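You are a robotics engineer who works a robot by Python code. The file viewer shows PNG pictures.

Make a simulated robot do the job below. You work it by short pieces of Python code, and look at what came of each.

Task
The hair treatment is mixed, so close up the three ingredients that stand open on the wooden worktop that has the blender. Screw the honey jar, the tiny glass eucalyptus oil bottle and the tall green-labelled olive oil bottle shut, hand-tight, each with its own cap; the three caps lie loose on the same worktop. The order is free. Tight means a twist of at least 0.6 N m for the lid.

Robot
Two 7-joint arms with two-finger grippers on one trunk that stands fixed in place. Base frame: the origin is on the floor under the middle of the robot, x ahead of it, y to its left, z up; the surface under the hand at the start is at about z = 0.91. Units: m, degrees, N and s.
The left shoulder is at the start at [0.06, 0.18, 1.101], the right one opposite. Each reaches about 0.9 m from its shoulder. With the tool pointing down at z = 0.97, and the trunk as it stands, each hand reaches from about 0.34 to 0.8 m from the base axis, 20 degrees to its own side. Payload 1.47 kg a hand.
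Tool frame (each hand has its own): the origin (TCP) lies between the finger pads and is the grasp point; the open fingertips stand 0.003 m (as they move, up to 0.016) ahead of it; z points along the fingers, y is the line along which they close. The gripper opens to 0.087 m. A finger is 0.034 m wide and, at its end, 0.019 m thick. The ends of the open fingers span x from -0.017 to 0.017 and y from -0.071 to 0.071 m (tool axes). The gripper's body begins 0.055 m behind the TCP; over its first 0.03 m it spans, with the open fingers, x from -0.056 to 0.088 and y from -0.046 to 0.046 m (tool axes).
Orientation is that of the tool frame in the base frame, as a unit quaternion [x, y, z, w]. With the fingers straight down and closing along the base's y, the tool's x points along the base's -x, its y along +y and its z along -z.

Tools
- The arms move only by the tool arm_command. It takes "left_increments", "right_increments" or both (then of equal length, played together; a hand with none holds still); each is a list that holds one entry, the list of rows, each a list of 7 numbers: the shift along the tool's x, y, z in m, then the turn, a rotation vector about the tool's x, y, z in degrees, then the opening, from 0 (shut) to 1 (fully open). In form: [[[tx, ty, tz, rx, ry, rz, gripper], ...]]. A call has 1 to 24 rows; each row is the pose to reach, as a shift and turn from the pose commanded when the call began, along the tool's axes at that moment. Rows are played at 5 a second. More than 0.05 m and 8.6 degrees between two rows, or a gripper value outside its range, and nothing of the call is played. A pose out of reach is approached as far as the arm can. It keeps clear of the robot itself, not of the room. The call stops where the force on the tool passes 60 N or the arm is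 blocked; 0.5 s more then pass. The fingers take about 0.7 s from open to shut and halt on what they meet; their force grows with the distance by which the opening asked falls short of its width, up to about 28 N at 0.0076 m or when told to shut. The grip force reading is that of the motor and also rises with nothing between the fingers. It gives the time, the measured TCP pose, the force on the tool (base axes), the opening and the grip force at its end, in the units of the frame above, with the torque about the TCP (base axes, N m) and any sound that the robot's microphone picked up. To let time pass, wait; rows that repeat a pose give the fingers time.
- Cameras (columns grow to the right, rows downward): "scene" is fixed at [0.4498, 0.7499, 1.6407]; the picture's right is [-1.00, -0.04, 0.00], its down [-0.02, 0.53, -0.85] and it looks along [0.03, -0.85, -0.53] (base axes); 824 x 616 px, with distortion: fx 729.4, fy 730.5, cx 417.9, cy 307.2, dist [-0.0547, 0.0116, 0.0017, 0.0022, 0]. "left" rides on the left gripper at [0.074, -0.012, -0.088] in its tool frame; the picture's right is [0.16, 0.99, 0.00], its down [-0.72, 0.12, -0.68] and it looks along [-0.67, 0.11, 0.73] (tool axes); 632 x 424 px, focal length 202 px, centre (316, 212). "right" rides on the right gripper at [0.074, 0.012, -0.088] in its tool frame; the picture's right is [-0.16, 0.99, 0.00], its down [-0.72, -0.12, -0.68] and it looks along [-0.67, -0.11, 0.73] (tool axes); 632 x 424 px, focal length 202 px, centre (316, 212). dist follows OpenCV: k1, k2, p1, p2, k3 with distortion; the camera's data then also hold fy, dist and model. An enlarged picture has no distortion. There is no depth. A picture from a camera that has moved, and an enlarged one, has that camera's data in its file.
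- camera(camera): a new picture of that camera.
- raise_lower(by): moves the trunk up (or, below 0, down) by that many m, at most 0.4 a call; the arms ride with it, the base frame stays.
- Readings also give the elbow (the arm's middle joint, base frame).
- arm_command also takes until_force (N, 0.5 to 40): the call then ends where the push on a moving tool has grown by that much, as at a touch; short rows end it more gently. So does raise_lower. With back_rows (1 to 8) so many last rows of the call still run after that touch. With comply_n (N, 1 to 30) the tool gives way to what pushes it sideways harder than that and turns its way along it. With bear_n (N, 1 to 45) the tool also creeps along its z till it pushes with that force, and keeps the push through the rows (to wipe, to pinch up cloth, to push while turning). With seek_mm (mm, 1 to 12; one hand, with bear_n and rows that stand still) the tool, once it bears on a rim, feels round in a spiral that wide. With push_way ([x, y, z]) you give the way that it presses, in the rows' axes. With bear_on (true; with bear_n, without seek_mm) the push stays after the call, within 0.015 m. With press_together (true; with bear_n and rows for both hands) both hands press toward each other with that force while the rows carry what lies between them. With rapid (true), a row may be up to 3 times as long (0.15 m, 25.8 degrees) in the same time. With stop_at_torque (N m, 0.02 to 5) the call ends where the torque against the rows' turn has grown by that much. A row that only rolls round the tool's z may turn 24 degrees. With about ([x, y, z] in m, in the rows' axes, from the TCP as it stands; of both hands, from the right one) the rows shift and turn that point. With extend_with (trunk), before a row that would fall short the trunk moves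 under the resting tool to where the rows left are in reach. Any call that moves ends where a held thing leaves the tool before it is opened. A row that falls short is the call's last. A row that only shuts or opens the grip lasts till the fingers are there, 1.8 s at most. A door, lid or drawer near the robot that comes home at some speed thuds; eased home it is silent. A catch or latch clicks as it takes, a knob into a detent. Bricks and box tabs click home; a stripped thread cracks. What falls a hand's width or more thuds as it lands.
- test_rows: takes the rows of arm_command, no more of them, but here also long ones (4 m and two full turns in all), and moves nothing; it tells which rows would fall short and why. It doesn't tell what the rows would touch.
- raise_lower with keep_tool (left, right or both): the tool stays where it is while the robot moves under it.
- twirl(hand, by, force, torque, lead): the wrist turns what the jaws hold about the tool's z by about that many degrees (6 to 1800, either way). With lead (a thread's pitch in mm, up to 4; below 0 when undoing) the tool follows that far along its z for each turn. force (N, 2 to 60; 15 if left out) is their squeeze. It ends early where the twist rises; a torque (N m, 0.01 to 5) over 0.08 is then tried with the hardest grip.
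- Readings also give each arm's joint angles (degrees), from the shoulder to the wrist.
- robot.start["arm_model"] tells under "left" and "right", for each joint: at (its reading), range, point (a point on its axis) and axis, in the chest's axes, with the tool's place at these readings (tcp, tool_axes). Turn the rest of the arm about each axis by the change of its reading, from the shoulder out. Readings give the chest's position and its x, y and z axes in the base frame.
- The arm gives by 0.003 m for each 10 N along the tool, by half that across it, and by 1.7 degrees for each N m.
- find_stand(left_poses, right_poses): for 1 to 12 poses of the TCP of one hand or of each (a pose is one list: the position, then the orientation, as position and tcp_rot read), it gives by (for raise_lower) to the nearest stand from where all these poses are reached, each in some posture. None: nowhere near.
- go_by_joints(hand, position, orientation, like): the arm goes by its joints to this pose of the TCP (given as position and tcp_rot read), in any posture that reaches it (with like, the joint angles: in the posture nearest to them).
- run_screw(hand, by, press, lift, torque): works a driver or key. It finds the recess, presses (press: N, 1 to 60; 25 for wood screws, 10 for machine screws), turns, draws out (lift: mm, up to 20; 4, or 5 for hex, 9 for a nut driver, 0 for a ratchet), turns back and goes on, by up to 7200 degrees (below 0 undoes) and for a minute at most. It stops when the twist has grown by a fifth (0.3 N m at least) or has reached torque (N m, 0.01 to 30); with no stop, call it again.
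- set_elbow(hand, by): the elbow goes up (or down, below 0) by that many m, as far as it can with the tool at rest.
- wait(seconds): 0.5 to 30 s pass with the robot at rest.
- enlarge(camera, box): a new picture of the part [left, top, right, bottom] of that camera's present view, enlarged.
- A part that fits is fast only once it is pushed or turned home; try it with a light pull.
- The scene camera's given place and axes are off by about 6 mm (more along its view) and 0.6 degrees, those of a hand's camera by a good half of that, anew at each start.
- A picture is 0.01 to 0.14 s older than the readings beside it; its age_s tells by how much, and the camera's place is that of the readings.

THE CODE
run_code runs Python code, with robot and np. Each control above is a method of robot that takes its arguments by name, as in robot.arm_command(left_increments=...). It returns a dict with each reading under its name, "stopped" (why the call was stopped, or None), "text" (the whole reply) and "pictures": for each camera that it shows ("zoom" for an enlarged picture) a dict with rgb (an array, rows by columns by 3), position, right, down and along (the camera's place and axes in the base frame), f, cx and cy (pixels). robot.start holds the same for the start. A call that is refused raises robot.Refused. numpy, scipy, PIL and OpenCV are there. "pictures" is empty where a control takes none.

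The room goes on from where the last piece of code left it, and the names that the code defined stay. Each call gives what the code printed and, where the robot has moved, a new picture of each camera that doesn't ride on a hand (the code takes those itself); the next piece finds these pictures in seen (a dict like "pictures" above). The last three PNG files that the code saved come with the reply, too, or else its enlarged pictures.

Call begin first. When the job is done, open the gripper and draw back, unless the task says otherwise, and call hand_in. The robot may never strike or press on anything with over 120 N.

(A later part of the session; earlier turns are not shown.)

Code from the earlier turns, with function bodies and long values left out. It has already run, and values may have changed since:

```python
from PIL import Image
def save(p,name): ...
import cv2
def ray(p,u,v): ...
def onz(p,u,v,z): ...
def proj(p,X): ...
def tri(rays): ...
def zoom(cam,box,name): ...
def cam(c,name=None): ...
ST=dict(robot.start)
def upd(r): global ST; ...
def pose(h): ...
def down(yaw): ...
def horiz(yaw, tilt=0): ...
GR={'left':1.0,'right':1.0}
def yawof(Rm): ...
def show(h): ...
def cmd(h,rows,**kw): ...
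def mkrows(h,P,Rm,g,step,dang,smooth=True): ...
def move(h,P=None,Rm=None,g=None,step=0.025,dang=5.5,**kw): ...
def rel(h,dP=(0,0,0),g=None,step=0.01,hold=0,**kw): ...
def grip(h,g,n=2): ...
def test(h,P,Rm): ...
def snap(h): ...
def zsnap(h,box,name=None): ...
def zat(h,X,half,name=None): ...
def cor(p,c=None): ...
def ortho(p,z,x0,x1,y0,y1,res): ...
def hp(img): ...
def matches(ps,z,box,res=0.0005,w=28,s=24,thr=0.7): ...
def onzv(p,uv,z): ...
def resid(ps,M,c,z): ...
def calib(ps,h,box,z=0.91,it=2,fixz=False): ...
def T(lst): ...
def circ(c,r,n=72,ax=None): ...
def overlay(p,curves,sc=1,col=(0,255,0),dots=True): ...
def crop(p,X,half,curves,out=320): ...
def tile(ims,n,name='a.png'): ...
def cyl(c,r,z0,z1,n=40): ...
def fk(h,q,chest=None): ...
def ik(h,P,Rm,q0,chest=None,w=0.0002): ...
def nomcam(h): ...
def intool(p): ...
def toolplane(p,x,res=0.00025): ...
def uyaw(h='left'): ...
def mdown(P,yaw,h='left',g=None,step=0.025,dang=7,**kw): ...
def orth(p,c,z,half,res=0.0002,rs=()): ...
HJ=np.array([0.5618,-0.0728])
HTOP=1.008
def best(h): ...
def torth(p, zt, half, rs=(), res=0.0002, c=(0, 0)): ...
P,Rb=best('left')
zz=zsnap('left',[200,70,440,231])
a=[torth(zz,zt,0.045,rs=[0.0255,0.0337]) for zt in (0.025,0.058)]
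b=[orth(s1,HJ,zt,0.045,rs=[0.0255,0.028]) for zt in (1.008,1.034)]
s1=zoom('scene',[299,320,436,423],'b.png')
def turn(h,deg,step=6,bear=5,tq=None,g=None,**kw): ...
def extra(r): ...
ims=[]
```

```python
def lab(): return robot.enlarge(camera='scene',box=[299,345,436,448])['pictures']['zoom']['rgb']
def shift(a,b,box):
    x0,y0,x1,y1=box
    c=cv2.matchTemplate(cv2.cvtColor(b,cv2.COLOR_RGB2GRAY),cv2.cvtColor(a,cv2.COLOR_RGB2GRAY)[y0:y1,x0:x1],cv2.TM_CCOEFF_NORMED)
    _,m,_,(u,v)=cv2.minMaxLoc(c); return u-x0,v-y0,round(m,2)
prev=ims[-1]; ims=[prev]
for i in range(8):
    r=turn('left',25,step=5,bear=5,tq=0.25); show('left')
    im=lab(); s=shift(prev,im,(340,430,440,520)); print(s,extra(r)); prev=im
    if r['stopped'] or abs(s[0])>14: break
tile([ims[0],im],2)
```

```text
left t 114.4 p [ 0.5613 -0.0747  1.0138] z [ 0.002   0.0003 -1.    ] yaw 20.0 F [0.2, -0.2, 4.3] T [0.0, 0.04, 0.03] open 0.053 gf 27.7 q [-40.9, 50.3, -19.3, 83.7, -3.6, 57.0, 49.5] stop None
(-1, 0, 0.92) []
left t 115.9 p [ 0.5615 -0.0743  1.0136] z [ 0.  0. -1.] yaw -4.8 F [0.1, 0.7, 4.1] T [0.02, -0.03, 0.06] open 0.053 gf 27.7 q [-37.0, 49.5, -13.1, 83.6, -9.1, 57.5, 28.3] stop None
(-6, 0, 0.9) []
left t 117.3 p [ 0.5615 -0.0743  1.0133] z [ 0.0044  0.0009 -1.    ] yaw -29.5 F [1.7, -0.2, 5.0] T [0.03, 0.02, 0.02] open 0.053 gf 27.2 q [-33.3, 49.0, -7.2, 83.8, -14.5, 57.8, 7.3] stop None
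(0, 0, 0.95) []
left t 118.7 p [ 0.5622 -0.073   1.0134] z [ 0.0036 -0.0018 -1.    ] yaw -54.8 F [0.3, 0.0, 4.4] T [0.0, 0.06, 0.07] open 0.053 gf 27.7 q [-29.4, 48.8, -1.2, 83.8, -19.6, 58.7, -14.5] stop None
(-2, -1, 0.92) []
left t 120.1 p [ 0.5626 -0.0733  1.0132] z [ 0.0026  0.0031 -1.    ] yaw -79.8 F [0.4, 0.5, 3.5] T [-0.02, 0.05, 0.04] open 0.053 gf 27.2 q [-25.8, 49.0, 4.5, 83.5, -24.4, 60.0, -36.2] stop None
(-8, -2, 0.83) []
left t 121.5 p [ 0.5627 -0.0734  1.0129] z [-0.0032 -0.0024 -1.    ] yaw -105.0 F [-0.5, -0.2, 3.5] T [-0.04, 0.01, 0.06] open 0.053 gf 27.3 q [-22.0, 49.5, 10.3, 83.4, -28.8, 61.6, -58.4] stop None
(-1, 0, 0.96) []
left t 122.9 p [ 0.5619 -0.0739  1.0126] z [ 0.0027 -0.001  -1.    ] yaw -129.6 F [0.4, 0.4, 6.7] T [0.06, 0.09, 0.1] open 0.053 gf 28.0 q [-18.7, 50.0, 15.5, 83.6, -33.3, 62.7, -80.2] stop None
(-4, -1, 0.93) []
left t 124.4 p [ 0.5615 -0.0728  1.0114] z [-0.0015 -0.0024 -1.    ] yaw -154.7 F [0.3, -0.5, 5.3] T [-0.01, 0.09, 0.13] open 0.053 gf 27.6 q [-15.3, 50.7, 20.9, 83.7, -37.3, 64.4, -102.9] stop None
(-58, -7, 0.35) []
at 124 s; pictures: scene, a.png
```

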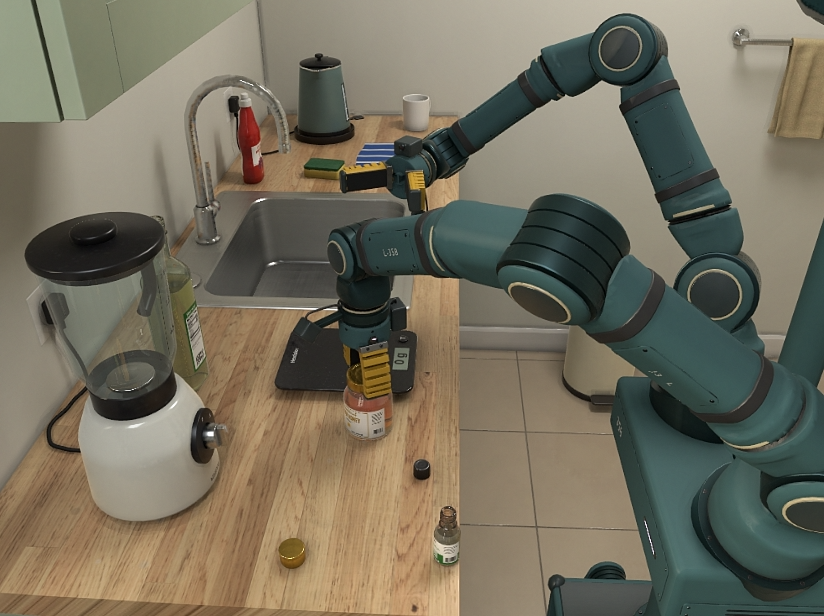

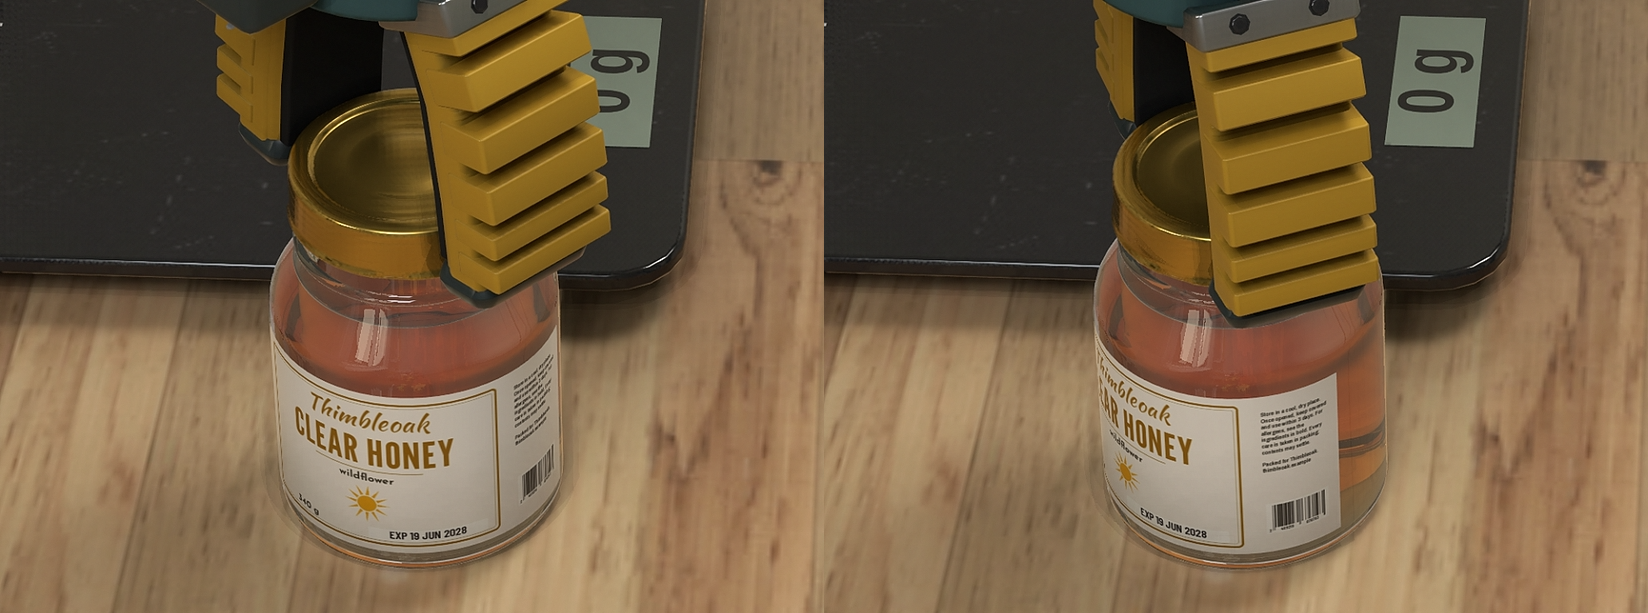

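```python
rel('left',[0,0,0.008],step=0.002,hold=3); show('left')
upd(robot.wait(seconds=1)); show('left')
im=lab(); tile([prev,im],2)
```

```text
left t 126.0 p [ 0.5627 -0.0728  1.0165] z [-0.002  -0.0004 -1.    ] yaw -154.9 F [0.2, -0.1, -4.7] T [-0.03, -0.01, -0.01] open 0.0519 gf 19.2 q [-15.4, 50.5, 21.0, 83.3, -37.0, 65.1, -103.2] stop None
left t 127.0 p [ 0.5628 -0.0728  1.0165] z [-0.002  -0.0004 -1.    ] yaw -154.9 F [0.2, 0.0, -5.9] T [0.01, 0.05, 0.01] open 0.0519 gf 19.3 q [-15.4, 50.5, 21.0, 83.3, -37.0, 65.1, -103.2] stop None
at 127 s; pictures: scene, a.png
```

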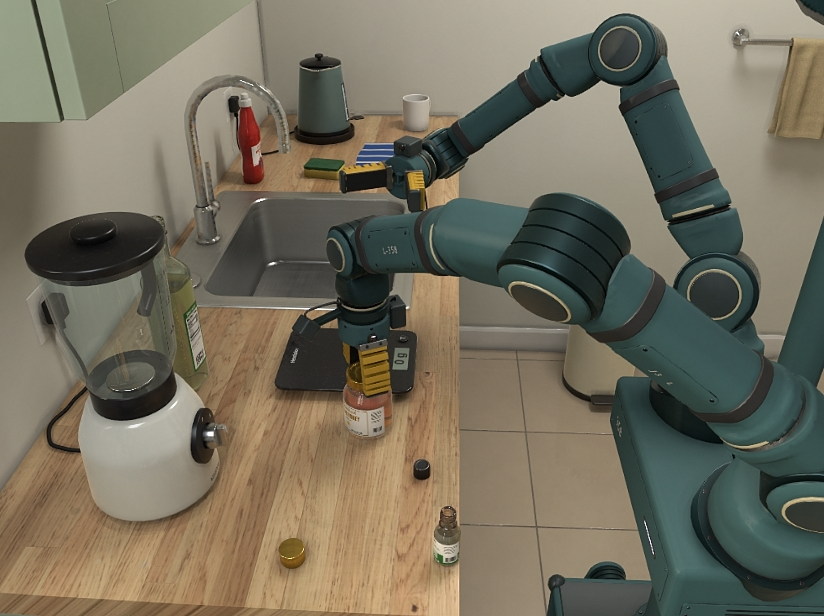

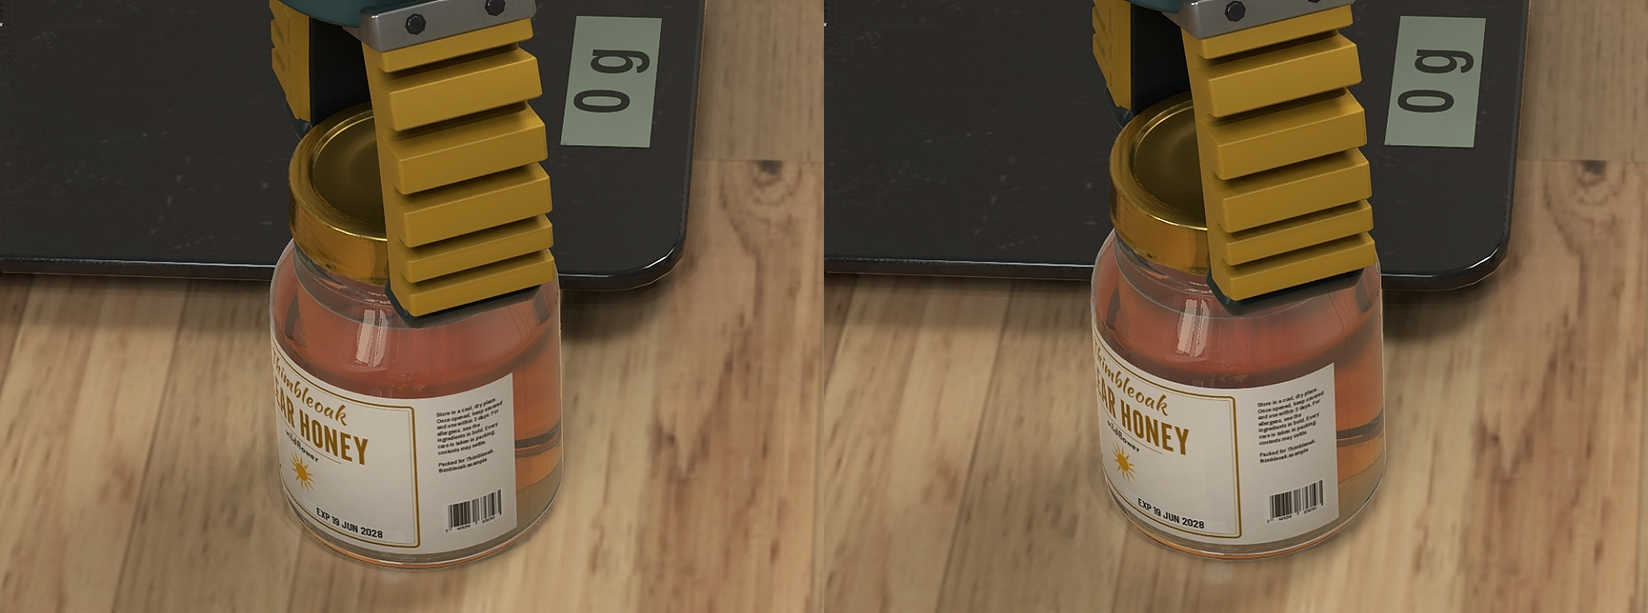

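```python
r=rel('left',[0,0,-0.009],step=0.001,until_force=5.5); show('left')
upd(robot.wait(seconds=0.5)); show('left')
cmd('left',[[0,0,0,0,0,0,g] for g in (0.58,0.64,0.70,0.76,0.8,0.8)]); show('left')
rel('left',[0,0,0.035],step=0.01)
mdown([0.5622,-0.0732,1.045],60); upd(robot.wait(seconds=0.5)); show('left')
z=zsnap('left',[200,70,440,231]); P,Rb=best('left'); print(P)
s1=zoom('scene',[299,345,436,448],'b.png')
tile([torth(z,P[2]-1.0115,0.04,rs=[0.028])],1)
```

```text
left t 129.6 p [ 0.5621 -0.0732  1.0122] z [ 0.0004 -0.002  -1.    ] yaw -154.9 F [0.7, -0.5, 0.9] T [-0.01, 0.04, 0.0] open 0.0526 gf 26.6 q [-15.3, 50.7, 20.9, 83.6, -37.3, 64.5, -103.0] stop stopped in row 9 (left hand): the force on the tool changed by as much as was asked; the commanded pose now lies on the row's line, as far along as the tool got
left t 130.1 p [ 0.5621 -0.0732  1.0122] z [ 0.0004 -0.002  -1.    ] yaw -154.9 F [0.9, 0.5, 0.8] T [0.0, 0.06, 0.0] open 0.0526 gf 26.0 q [-15.3, 50.7, 20.9, 83.6, -37.3, 64.5, -103.0] stop None
left t 132.7 p [ 0.5613 -0.0735  1.0116] z [ 0.0004 -0.002  -1.    ] yaw -154.8 F [0.6, 0.0, 0.8] T [-0.01, 0.01, 0.0] open 0.0732 gf 2.3 q [-15.3, 50.6, 20.8, 83.8, -37.3, 64.3, -102.9] stop None
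left t 141.5 p [ 0.5632 -0.0737  1.0465] z [-0.0007 -0.0027 -1.    ] yaw 60.0 F [0.4, -0.1, 0.1] T [0.03, 0.0, -0.01] open 0.0704 gf 2.4 q [-45.6, 49.7, -26.3, 81.3, 2.3, 61.3, 85.0] stop None
[ 0.564  -0.073   1.0459]
at 141 s; pictures: scene, b.png, a.png
```

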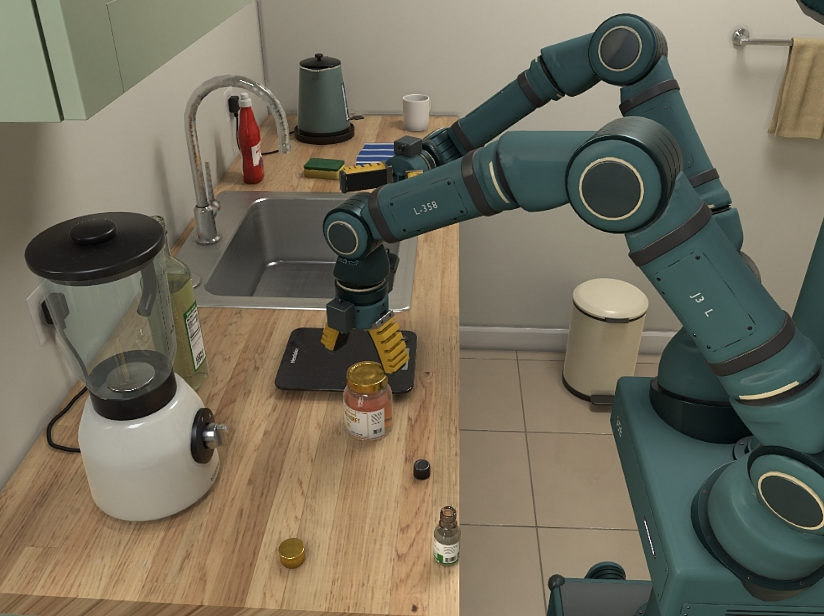

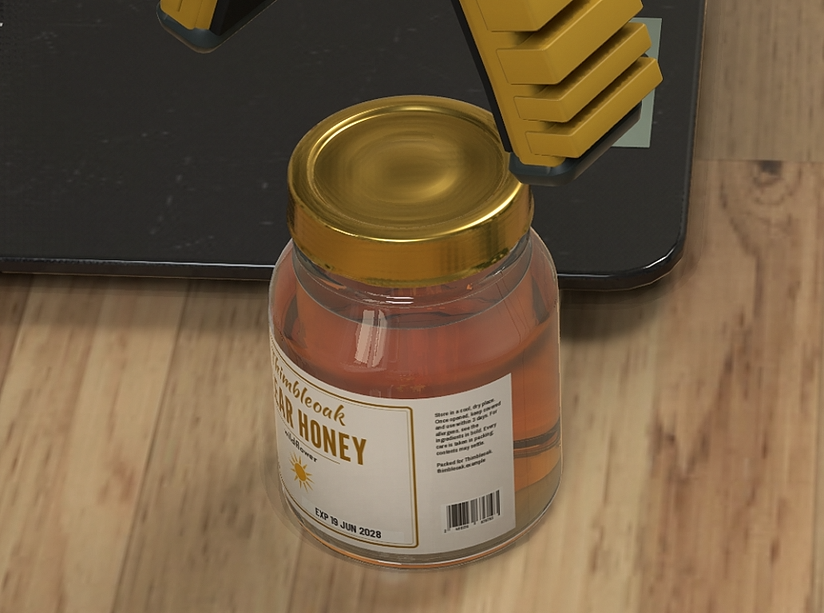

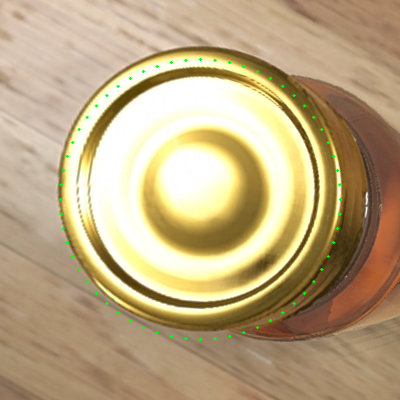

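```python
cmd('left',[[-0.0004,0.0022,a,0,0,0,0.8] for a in (0.005,0.015,0.025,0.033,0.0378,0.0378)]); show('left')
cmd('left',[[0,0,0,0,0,0,g] for g in (0.75,0.7,0.66,0.62,0.58,0.54,0.45,0.3,0,0)]); show('left')
rel('left',[0,0,0.01],step=0.003,hold=2); show('left')
z0=zsnap('left',[200,100,440,261])
W=np.array([0.57,0.04])
if ST['left_wrist_force'][2]<-3.5:
    rel('left',[0,0,0.02],step=0.006)
    mdown([*W,1.04],95,step=0.012,dang=4); upd(robot.wait(seconds=0.5)); show('left')
z=zsnap('left',[200,100,440,261]); tile([z0['rgb'],z['rgb']],2)
DIR=np.array([np.cos(np.radians(70)),np.sin(np.radians(70)),0])
RH=np.r_[W,1.04]+0.015*DIR
print(test('right',RH-0.10*DIR,horiz(70)))
```

```text
left t 142.8 p [ 0.5625 -0.0709  1.0076] z [-0.0007 -0.0027 -1.    ] yaw 59.8 F [0.6, 0.7, 0.2] T [0.04, -0.02, -0.03] open 0.0704 gf 2.7 q [-44.5, 51.9, -25.8, 84.2, 2.8, 56.1, 84.5] stop None
left t 145.1 p [ 0.5628 -0.0706  1.0077] z [ 0.001  -0.0017 -1.    ] yaw 59.8 F [-0.6, -0.7, 0.3] T [0.02, -0.07, 0.06] open 0.0555 gf 27.4 q [-44.6, 51.9, -25.9, 84.3, 2.6, 56.0, 84.6] stop None
left t 146.4 p [ 0.5612 -0.0712  1.0176] z [-0.0017 -0.001  -1.    ] yaw 59.8 F [-0.5, 1.1, -4.6] T [-0.02, 0.01, -0.02] open 0.0546 gf 25.1 q [-44.9, 51.3, -26.0, 83.5, 2.5, 57.5, 84.7] stop None
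left t 150.4 p [0.5698 0.0397 1.0398] z [-0.0015  0.0013 -1.    ] yaw 95.1 F [0.0, -0.6, -5.0] T [0.02, 0.03, -0.04] open 0.0546 gf 25.2 q [-44.1, 44.3, -37.6, 90.8, 6.9, 57.0, 105.3] stop None
every row is in reach
at 150 s; pictures: scene, a.png
```

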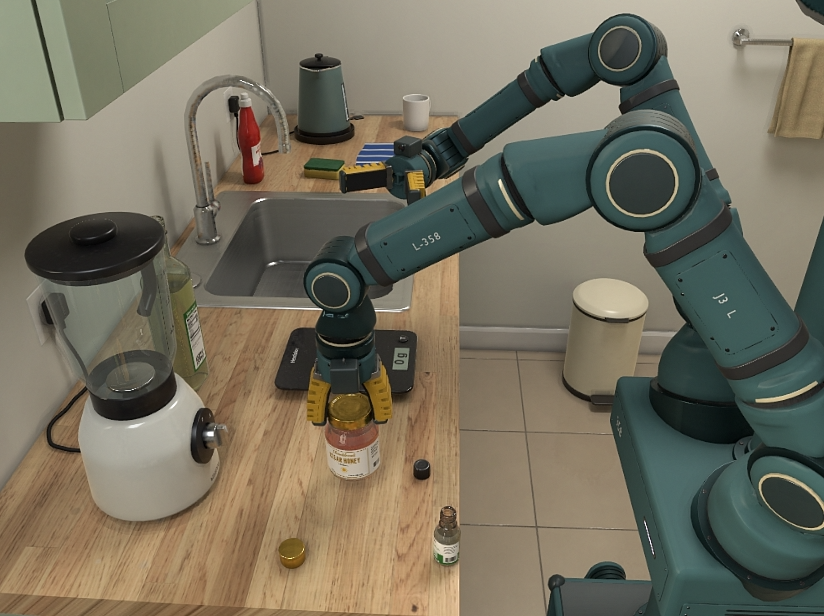

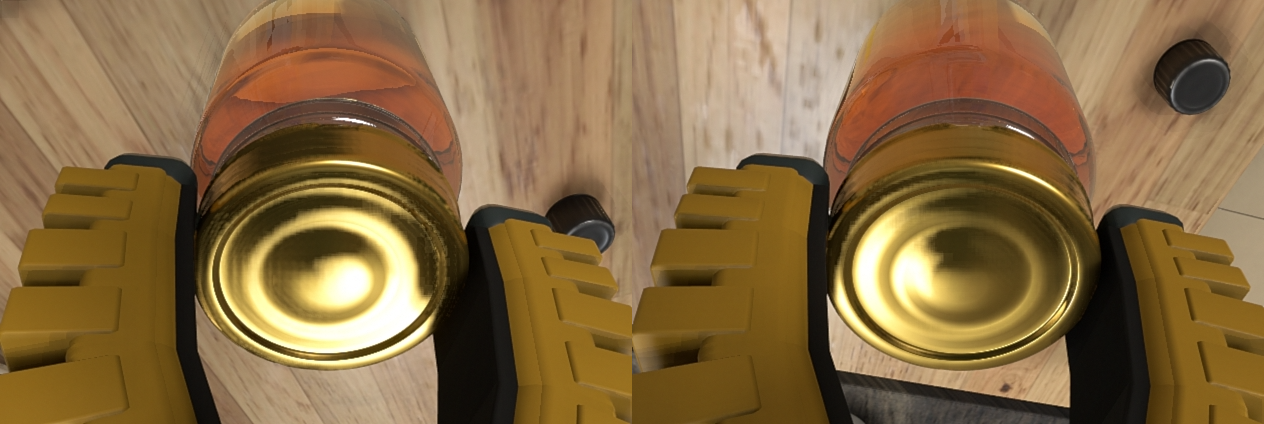

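```python
RH=np.r_[W,1.05]+0.015*DIR
mdown([*W,1.1235],95,step=0.012); show('left')
move('right',RH-0.25*DIR+[0,0,0.03],horiz(70)); show('right')
move('right',RH-0.09*DIR,horiz(70),step=0.02); upd(robot.wait(seconds=0.5)); show('right'); print(ST['right_elbow'],ST['left_elbow'])
pr=snap('right'); save(pr,'a.png'); pl=snap('left'); save(pl,'b.png')
```

```text
left t 152.2 p [0.5691 0.0409 1.1235] z [-0.0015  0.0013 -1.    ] yaw 95.1 F [-0.2, -0.2, -5.1] T [0.04, 0.02, 0.0] open 0.0546 gf 25.7 q [-47.1, 39.5, -39.4, 84.0, 4.6, 68.7, 107.0] stop None
right t 154.2 p [ 0.4877 -0.1812  1.0814] z [0.3455 0.9384 0.0001] yaw 69.8 F [-0.6, 0.1, 0.4] T [-0.01, 0.0, 0.0] open 0.087 gf 0.0 q [24.3, 26.1, -2.2, 122.1, 76.3, 77.6, -154.4] stop None
right t 157.1 p [ 0.5455 -0.0303  1.0508] z [ 0.3408  0.9401 -0.0032] yaw 70.1 F [0.5, -0.8, 0.0] T [0.01, -0.01, 0.0] open 0.087 gf 0.1 q [12.1, 39.1, 6.8, 118.4, 94.1, 63.1, -163.7] stop None
[0.3126, -0.3143, 1.3256] [0.2534, 0.1097, 1.4066]
at 157 s; pictures: scene, a.png, b.png
```

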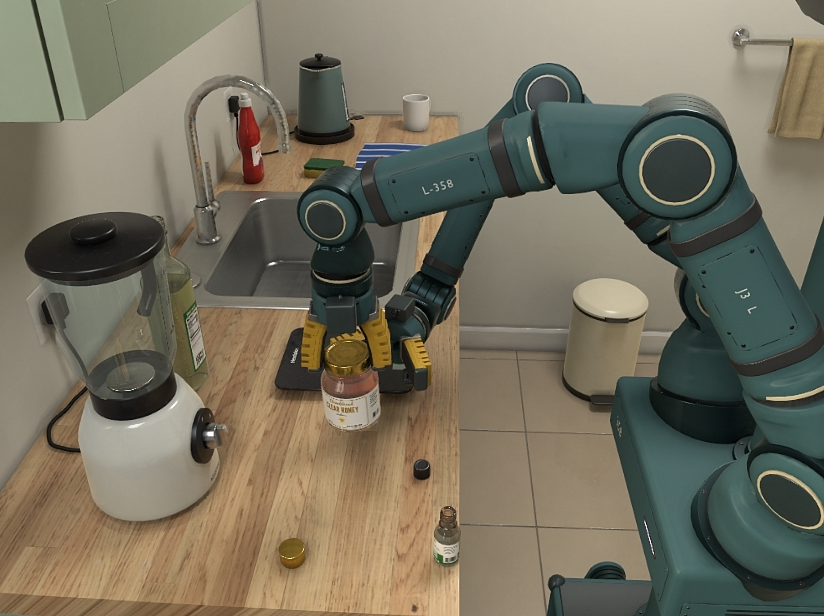

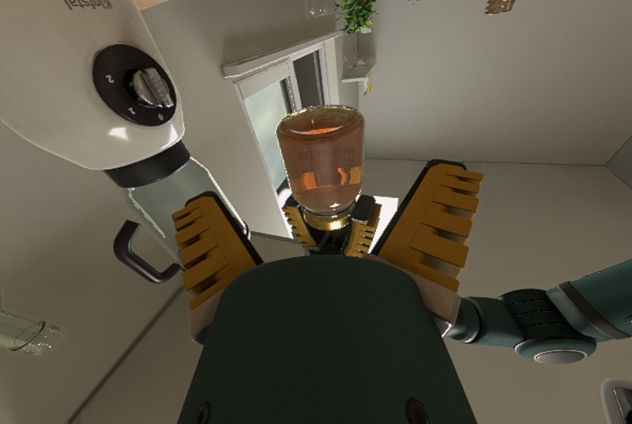

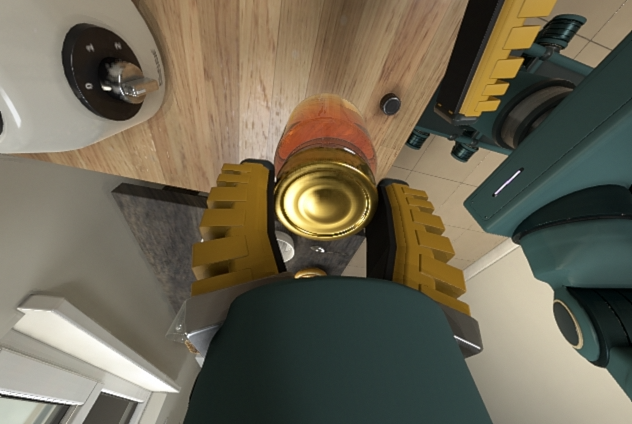

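```python
print(test('right',RH,horiz(70)))
print(ik('right',RH,horiz(70),np.array(ST['right_joint angles'])))
zr=zsnap('right',[200,80,440,241])
P,Rb=best('left'); print(P)
ax=[P[0],P[1]]
a=overlay(zr,cyl(ax,0.0337,P[2]-0.0955,P[2]-0.033,50))
s1=robot.enlarge(camera='scene',box=[280,320,460,455])['pictures']['zoom']
b=overlay(s1,cyl(ax,0.0337,P[2]-0.0955,P[2]-0.033,50))
Image.fromarray(a).save('a.png');Image.fromarray(b).save('b.png')
```

```text
every row is in reach
(array([   4.3357,   45.789 ,   10.5903,  112.0107,  103.2805,   56.6578, -165.9399]), np.float64(2.1285494708199197e-05))
[0.5694 0.041  1.1237]
at 157 s; pictures: scene, a.png, b.png
```

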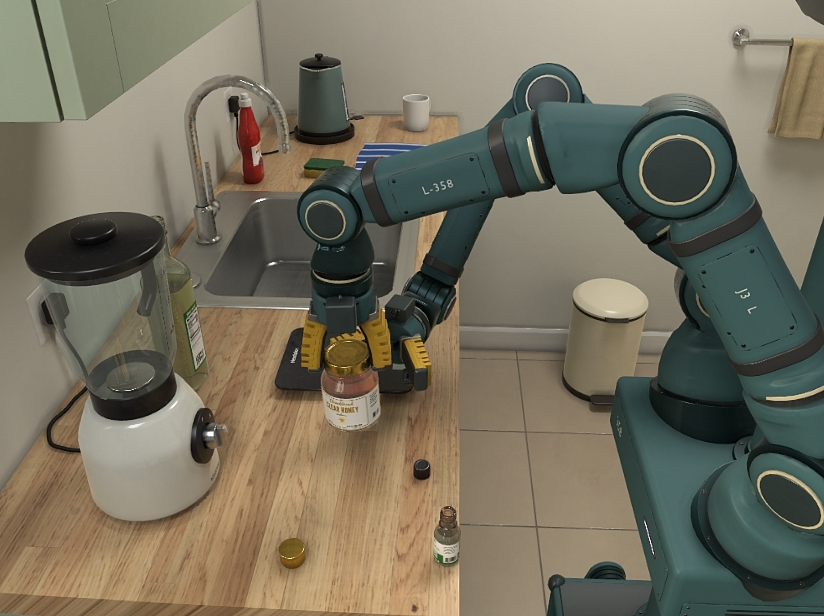

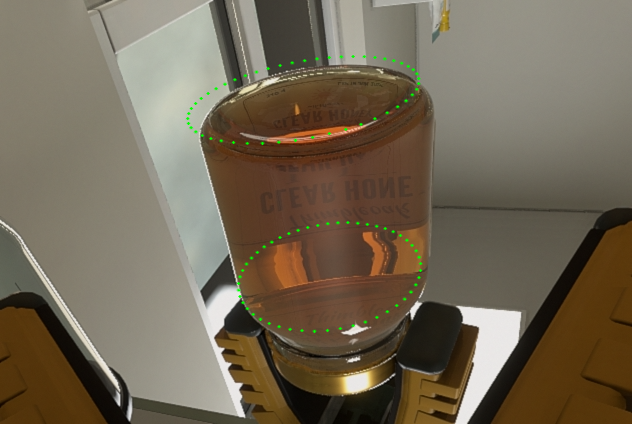

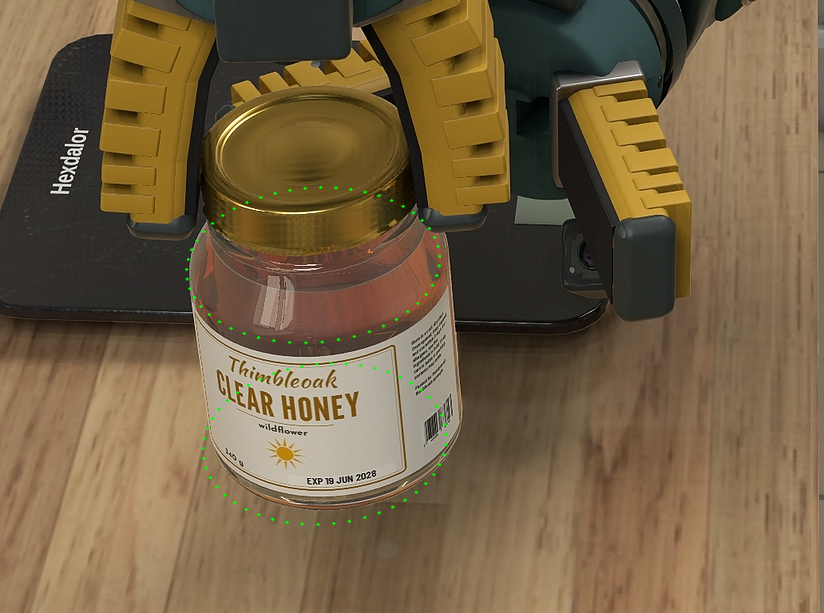

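```python
LAT=np.array([-DIR[1],DIR[0],0])
tgt=np.r_[P[:2],1.05]+0.014*DIR+0.0015*LAT
move('right',tgt-0.03*DIR,horiz(70),step=0.015)
r=move('right',tgt,horiz(70),step=0.005,until_force=3); show('right'); show('left')
s1=robot.enlarge(camera='scene',box=[280,320,460,455])['pictures']['zoom']
if not r['stopped']:
    cmd('right',[[0,0,0,0,0,0,g] for g in (0.95,0.9,0.86,0.82,0.78,0.74,0.70,0.66,0.6,0.5,0.3,0,0,0)]); show('right'); show('left')
s2=robot.enlarge(camera='scene',box=[280,320,460,455])['pictures']['zoom']
tile([s1['rgb'],s2['rgb']],2); zsnap('right',[140,60,500,302],'b.png');
```

```text
right t 160.1 p [0.5739 0.0536 1.0517] z [ 0.3474  0.9377 -0.0058] yaw 69.7 F [-0.4, -0.3, 0.3] T [-0.01, 0.02, 0.05] open 0.087 gf 0.1 q [4.6, 45.3, 10.9, 112.5, 103.5, 56.1, -166.0] stop None
left t 160.1 p [0.5696 0.0412 1.1232] z [-0.0015  0.0013 -1.    ] yaw 95.1 F [-0.1, 0.1, -4.9] T [0.03, -0.05, -0.01] open 0.0546 gf 25.4 q [-47.1, 39.5, -39.4, 84.0, 4.6, 68.6, 107.0] stop None
right t 164.4 p [0.5739 0.054  1.0512] z [ 0.3418  0.9398 -0.0022] yaw 70.0 F [0.4, 0.1, 1.0] T [-0.01, 0.1, 0.04] open 0.0752 gf 19.8 q [4.7, 45.5, 11.0, 112.3, 103.1, 56.3, -165.6] stop None
left t 164.4 p [0.5705 0.04   1.124 ] z [ 0.0013  0.0015 -1.    ] yaw 95.1 F [0.3, 0.4, -5.4] T [0.02, -0.12, -0.04] open 0.0542 gf 24.6 q [-47.1, 39.5, -39.4, 84.2, 4.6, 68.3, 107.0] stop None
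at 164 s; pictures: scene, a.png, b.png
```

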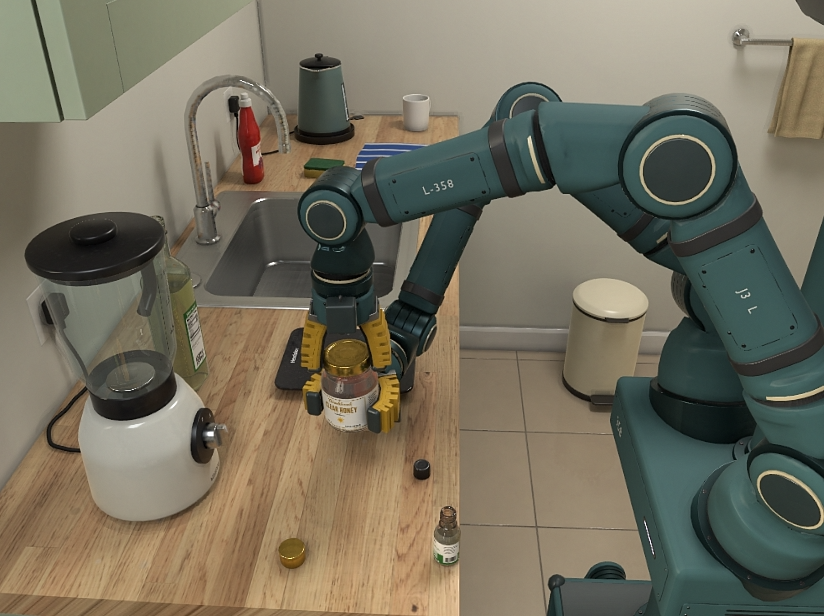

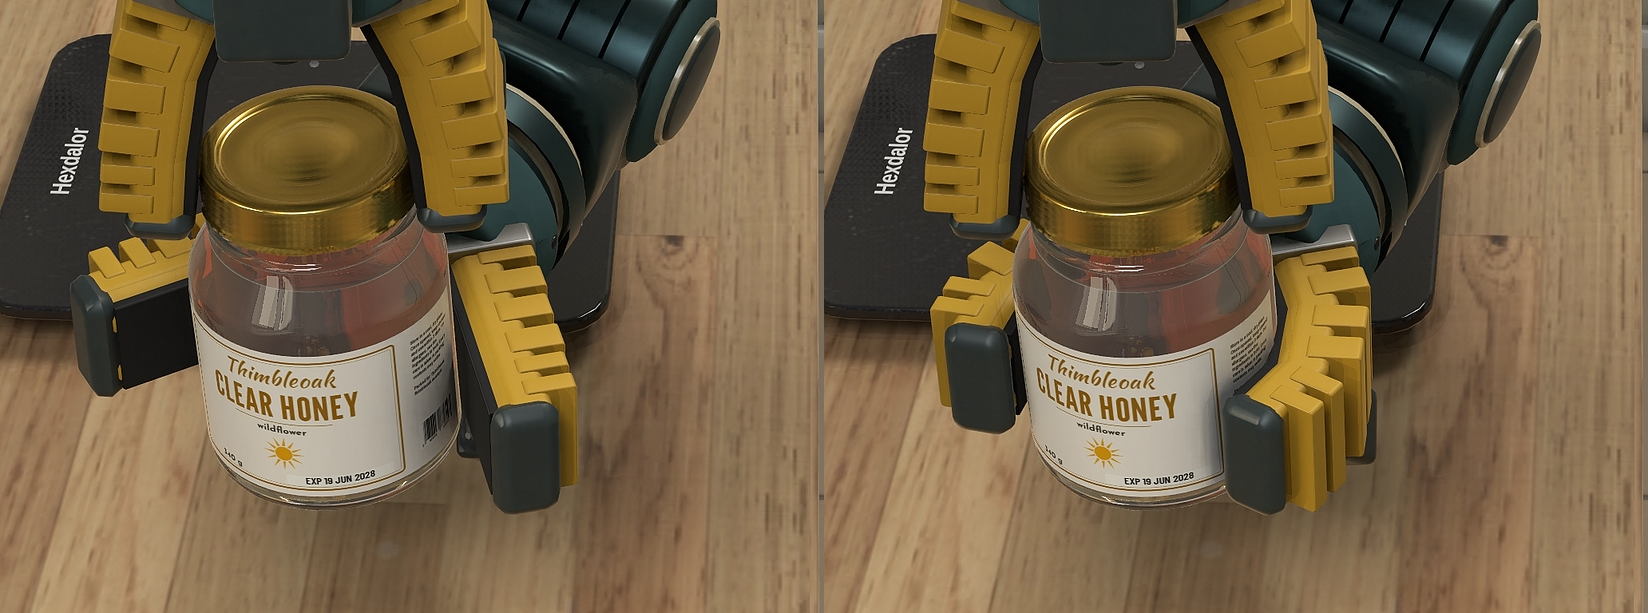

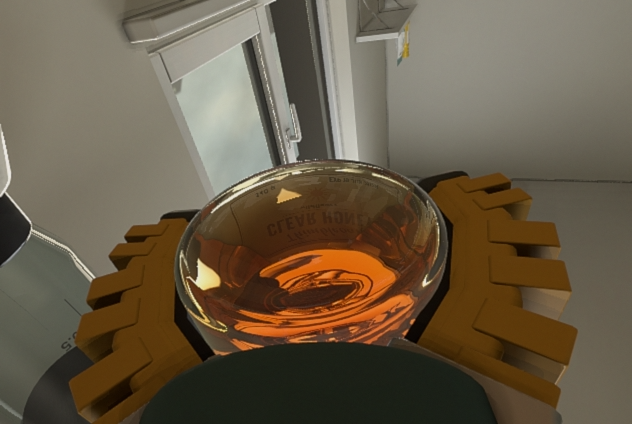

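```python
def sz1(): return robot.enlarge(camera='scene',box=[280,320,460,455])['pictures']['zoom']['rgb']
def tstep(deg,dz=0.0,n=2,hold=3,**kw):
    rows=[[0,0,dz*a/n,0,0,deg*a/n,GR['left']] for a in range(1,n+1)]; rows+=[rows[-1]]*hold
    r=cmd('left',rows,**kw)
    print('yaw %.1f'%uyaw(),'z',ST['left_position'][2],'LF',ST['left_wrist_force'],'LT',ST['left_torque'],'RF',ST['right_wrist_force'],'RT',ST['right_torque'],'op',ST['left_opening'],ST['right_opening'],'ry %.1f'%yawof(pose('right')[1]),r['stopped'],extra(r))
    return r
a=sz1()
rel('left',[0,0,-0.002],step=0.001,hold=2); show('left')
for i in range(8):
    r=tstep(4)
    if ST['left_torque'][2]>0.72 or r['stopped']: break
b=sz1(); tile([a,b],2); print(shift(a,b,(250,380,340,470)))
```

```text
left t 165.3 p [0.5702 0.0399 1.1235] z [ 0.0042  0.0016 -1.    ] yaw 95.3 F [0.5, 0.5, -4.0] T [0.0, -0.14, -0.05] open 0.0549 gf 25.5 q [-47.2, 39.4, -39.4, 84.3, 4.5, 68.1, 107.0] stop None
yaw 91.3 z 1.1235 LF [0.4, -0.1, -2.3] LT [-0.05, -0.11, 0.1] RF [0.1, -0.1, 0.5] RT [0.06, 0.07, -0.11] op 0.0549 0.0744 ry 69.6 None []
yaw 87.4 z 1.1234 LF [1.9, 0.1, -3.6] LT [-0.01, -0.12, 0.18] RF [-0.4, -0.2, 0.3] RT [0.12, 0.03, -0.25] op 0.0549 0.074 ry 69.5 None []
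yaw 83.7 z 1.1235 LF [2.4, 0.3, -2.1] LT [-0.03, -0.21, 0.36] RF [-2.0, -0.6, 0.3] RT [0.05, 0.0, -0.37] op 0.0549 0.0737 ry 69.3 None []
yaw 80.0 z 1.123 LF [0.2, 0.4, -2.2] LT [-0.02, -0.12, 0.45] RF [-0.8, -0.3, -0.1] RT [0.09, 0.12, -0.45] op 0.0549 0.0733 ry 69.0 None []
yaw 76.3 z 1.123 LF [0.4, 1.0, -2.8] LT [-0.03, -0.16, 0.63] RF [-0.6, -0.7, 0.1] RT [0.11, 0.07, -0.62] op 0.0549 0.0733 ry 68.7 None []
yaw 72.3 z 1.123 LF [0.2, 1.9, -3.3] LT [0.0, -0.12, 0.66] RF [-0.8, -0.4, 0.3] RT [0.08, 0.09, -0.65] op 0.0549 0.0728 ry 68.8 None []
yaw 68.4 z 1.123 LF [0.1, 1.2, -3.1] LT [0.0, -0.08, 0.81] RF [-0.2, -1.0, -0.6] RT [0.11, 0.07, -0.78] op 0.0549 0.0728 ry 68.6 None []
(-14, 6, 0.6)
at 173 s; pictures: scene, a.png
```

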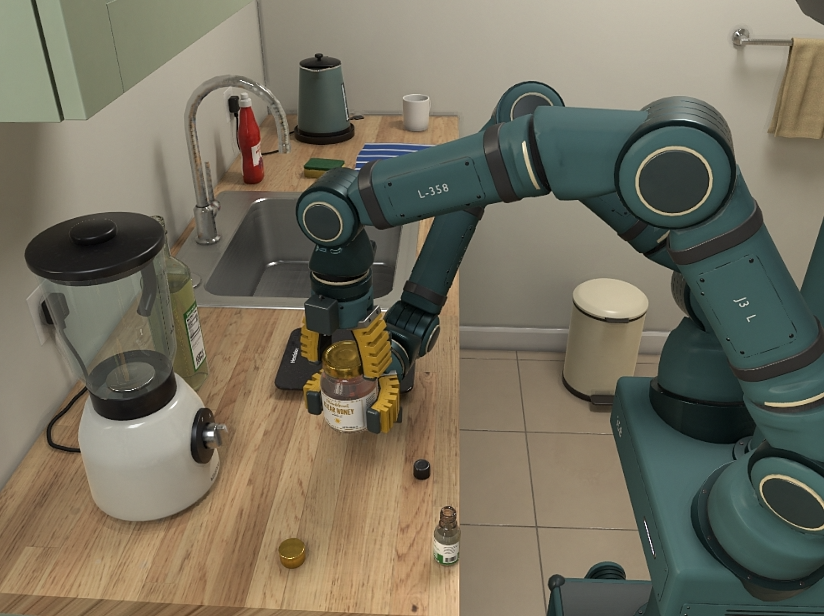

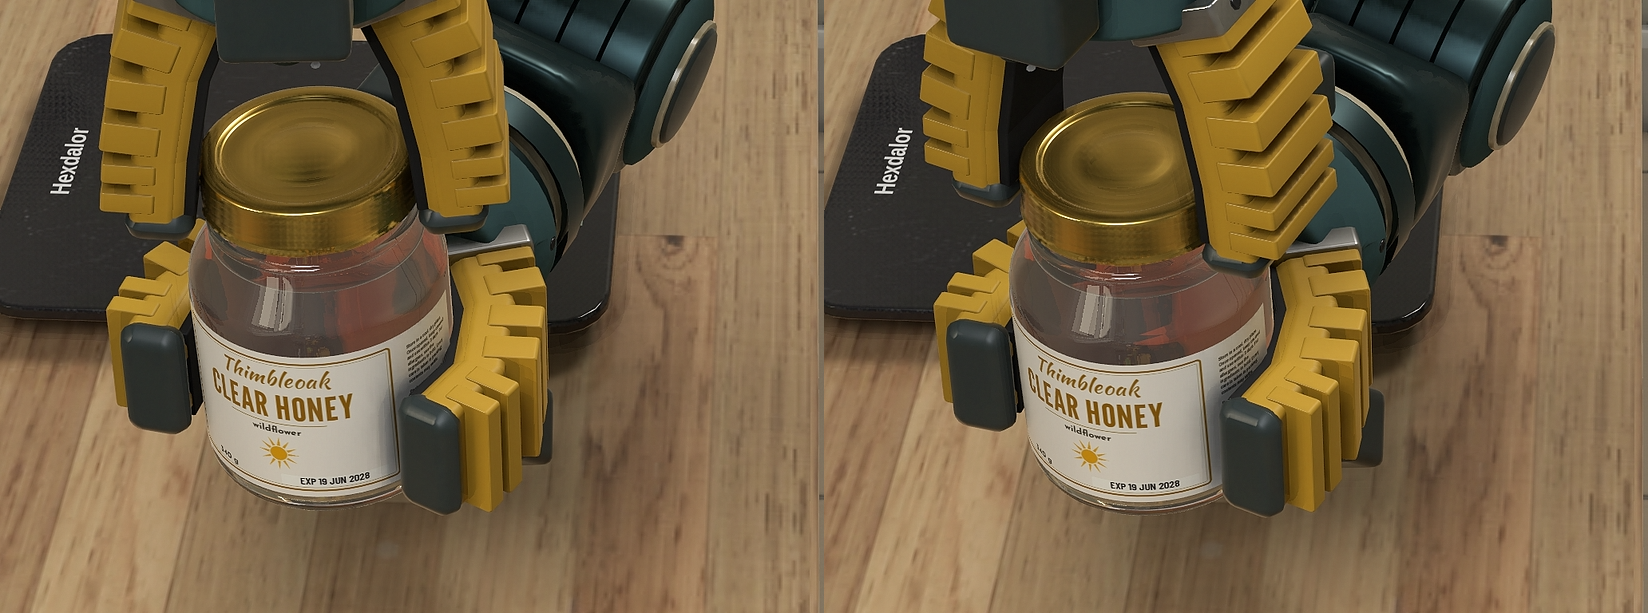

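```python
tstep(2.5,hold=4)
tstep(-2.5); 
print()
if ST['left_torque'][2]>0.25: tstep(-1.5)
cmd('right',[[0,0,0,0,0,0,g] for g in (0.7,0.8,0.85,0.9,0.95,1,1,1)]); show('right'); show('left')
tile([sz1()],1); zsnap('left',[200,100,440,261],'b.png');
```

```text
yaw 66.2 z 1.1229 LF [-0.4, 1.9, -2.8] LT [0.01, -0.12, 0.72] RF [-0.4, -1.3, 0.4] RT [0.13, 0.07, -0.71] op 0.0551 0.0722 ry 68.9 None []
yaw 67.6 z 1.1232 LF [0.4, 3.1, -1.9] LT [0.02, -0.05, 0.21] RF [-0.2, -3.2, 0.3] RT [0.27, 0.02, -0.21] op 0.0551 0.0722 ry 69.7 None []

right t 178.3 p [0.5726 0.0529 1.0501] z [ 0.3455  0.9384 -0.0038] yaw 69.8 F [0.4, 0.6, -0.4] T [0.02, 0.02, -0.01] open 0.087 gf 0.1 q [4.7, 45.4, 11.0, 112.6, 103.4, 56.2, -165.9] stop None
left t 178.3 p [0.5684 0.0412 1.1215] z [ 0.0011 -0.0017 -1.    ] yaw 67.2 F [0.5, -0.9, -5.1] T [0.03, -0.05, 0.02] open 0.0547 gf 24.9 q [-42.9, 37.7, -32.4, 84.3, -0.1, 68.1, 82.6] stop None
at 178 s; pictures: scene, a.png, b.png
```

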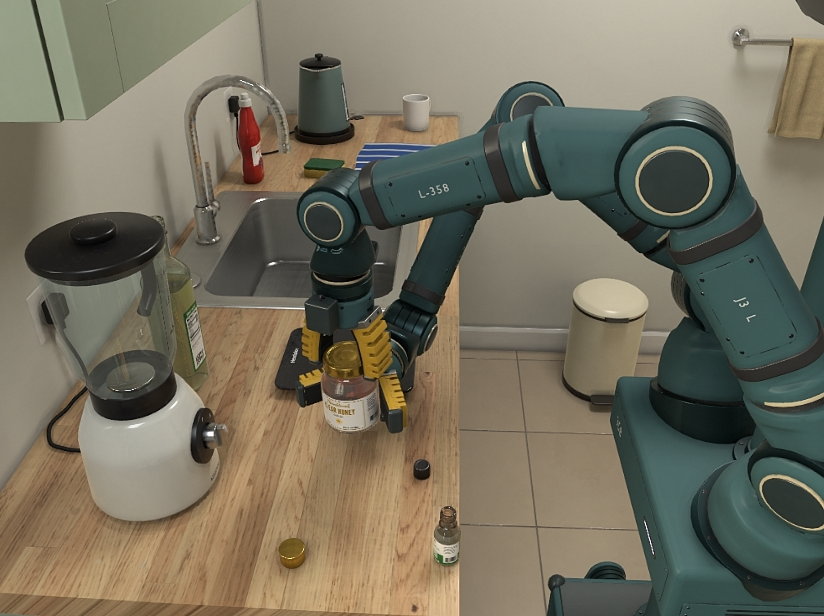

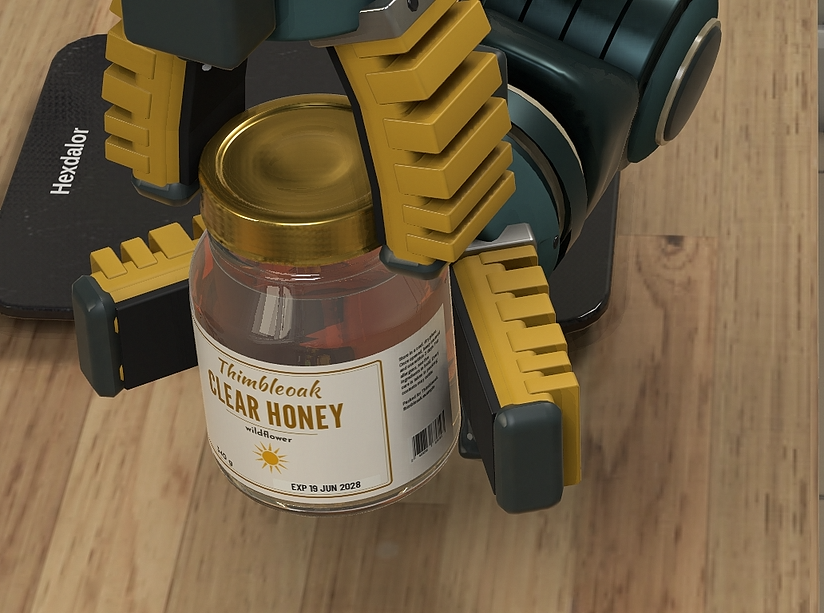

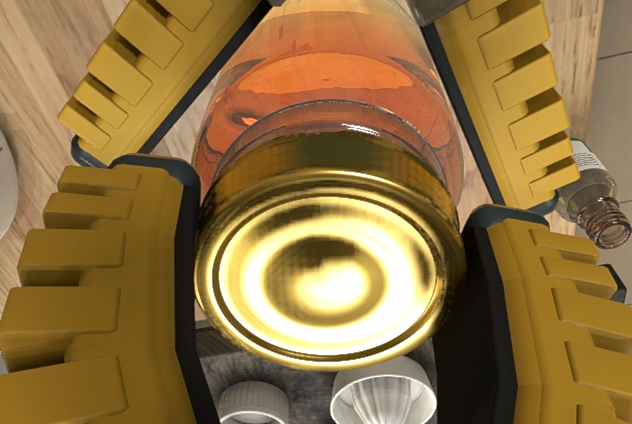

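```python
rel('right',-0.09*DIR,step=0.012)
move('right',RH-0.25*DIR+[0,0,0.03],horiz(70))
move('right',[0.56,-0.28,1.20],horiz(60)); show('right')
mdown([*W,1.04],70,step=0.012)
mdown([*HJ,1.025],70,step=0.012); upd(robot.wait(seconds=0.5)); show('left')
r=rel('left',[0,0,-0.010],step=0.003,hold=1)
r=rel('left',[0,0,-0.014],step=0.001,until_force=5.5); show('left'); upd(robot.wait(seconds=0.5)); show('left')
tile([lab()],1)
```

```text
right t 184.2 p [ 0.5598 -0.2817  1.2024] z [0.5003 0.8659 0.0058] yaw 60.0 F [0.3, -0.1, 0.6] T [0.01, 0.02, -0.04] open 0.087 gf 0.1 q [26.9, 18.9, -1.9, 103.1, 77.5, 79.1, -130.6] stop None
left t 189.1 p [ 0.5613 -0.0756  1.0252] z [ 0.0061  0.0018 -1.    ] yaw 70.0 F [0.5, 0.1, -4.2] T [-0.02, -0.03, 0.01] open 0.0547 gf 24.8 q [-47.2, 51.4, -28.8, 83.2, 4.7, 58.3, 93.7] stop None
left t 192.9 p [ 0.5621 -0.0742  1.0093] z [ 0.0033  0.0023 -1.    ] yaw 70.0 F [-0.1, 0.0, -4.7] T [0.02, 0.01, 0.03] open 0.0547 gf 25.7 q [-46.7, 52.6, -28.5, 84.2, 5.0, 56.2, 93.5] stop stopped in row 11 (left hand): the force on the tool changed by as much as was asked; the commanded pose now lies on the row's line, as far along as the tool got
left t 193.4 p [ 0.5621 -0.0743  1.0092] z [ 0.0033  0.0023 -1.    ] yaw 70.0 F [-0.6, 0.0, -3.9] T [0.04, 0.01, -0.01] open 0.0547 gf 25.4 q [-46.6, 52.6, -28.5, 84.2, 5.0, 56.1, 93.4] stop None
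at 193 s; pictures: scene, a.png
```

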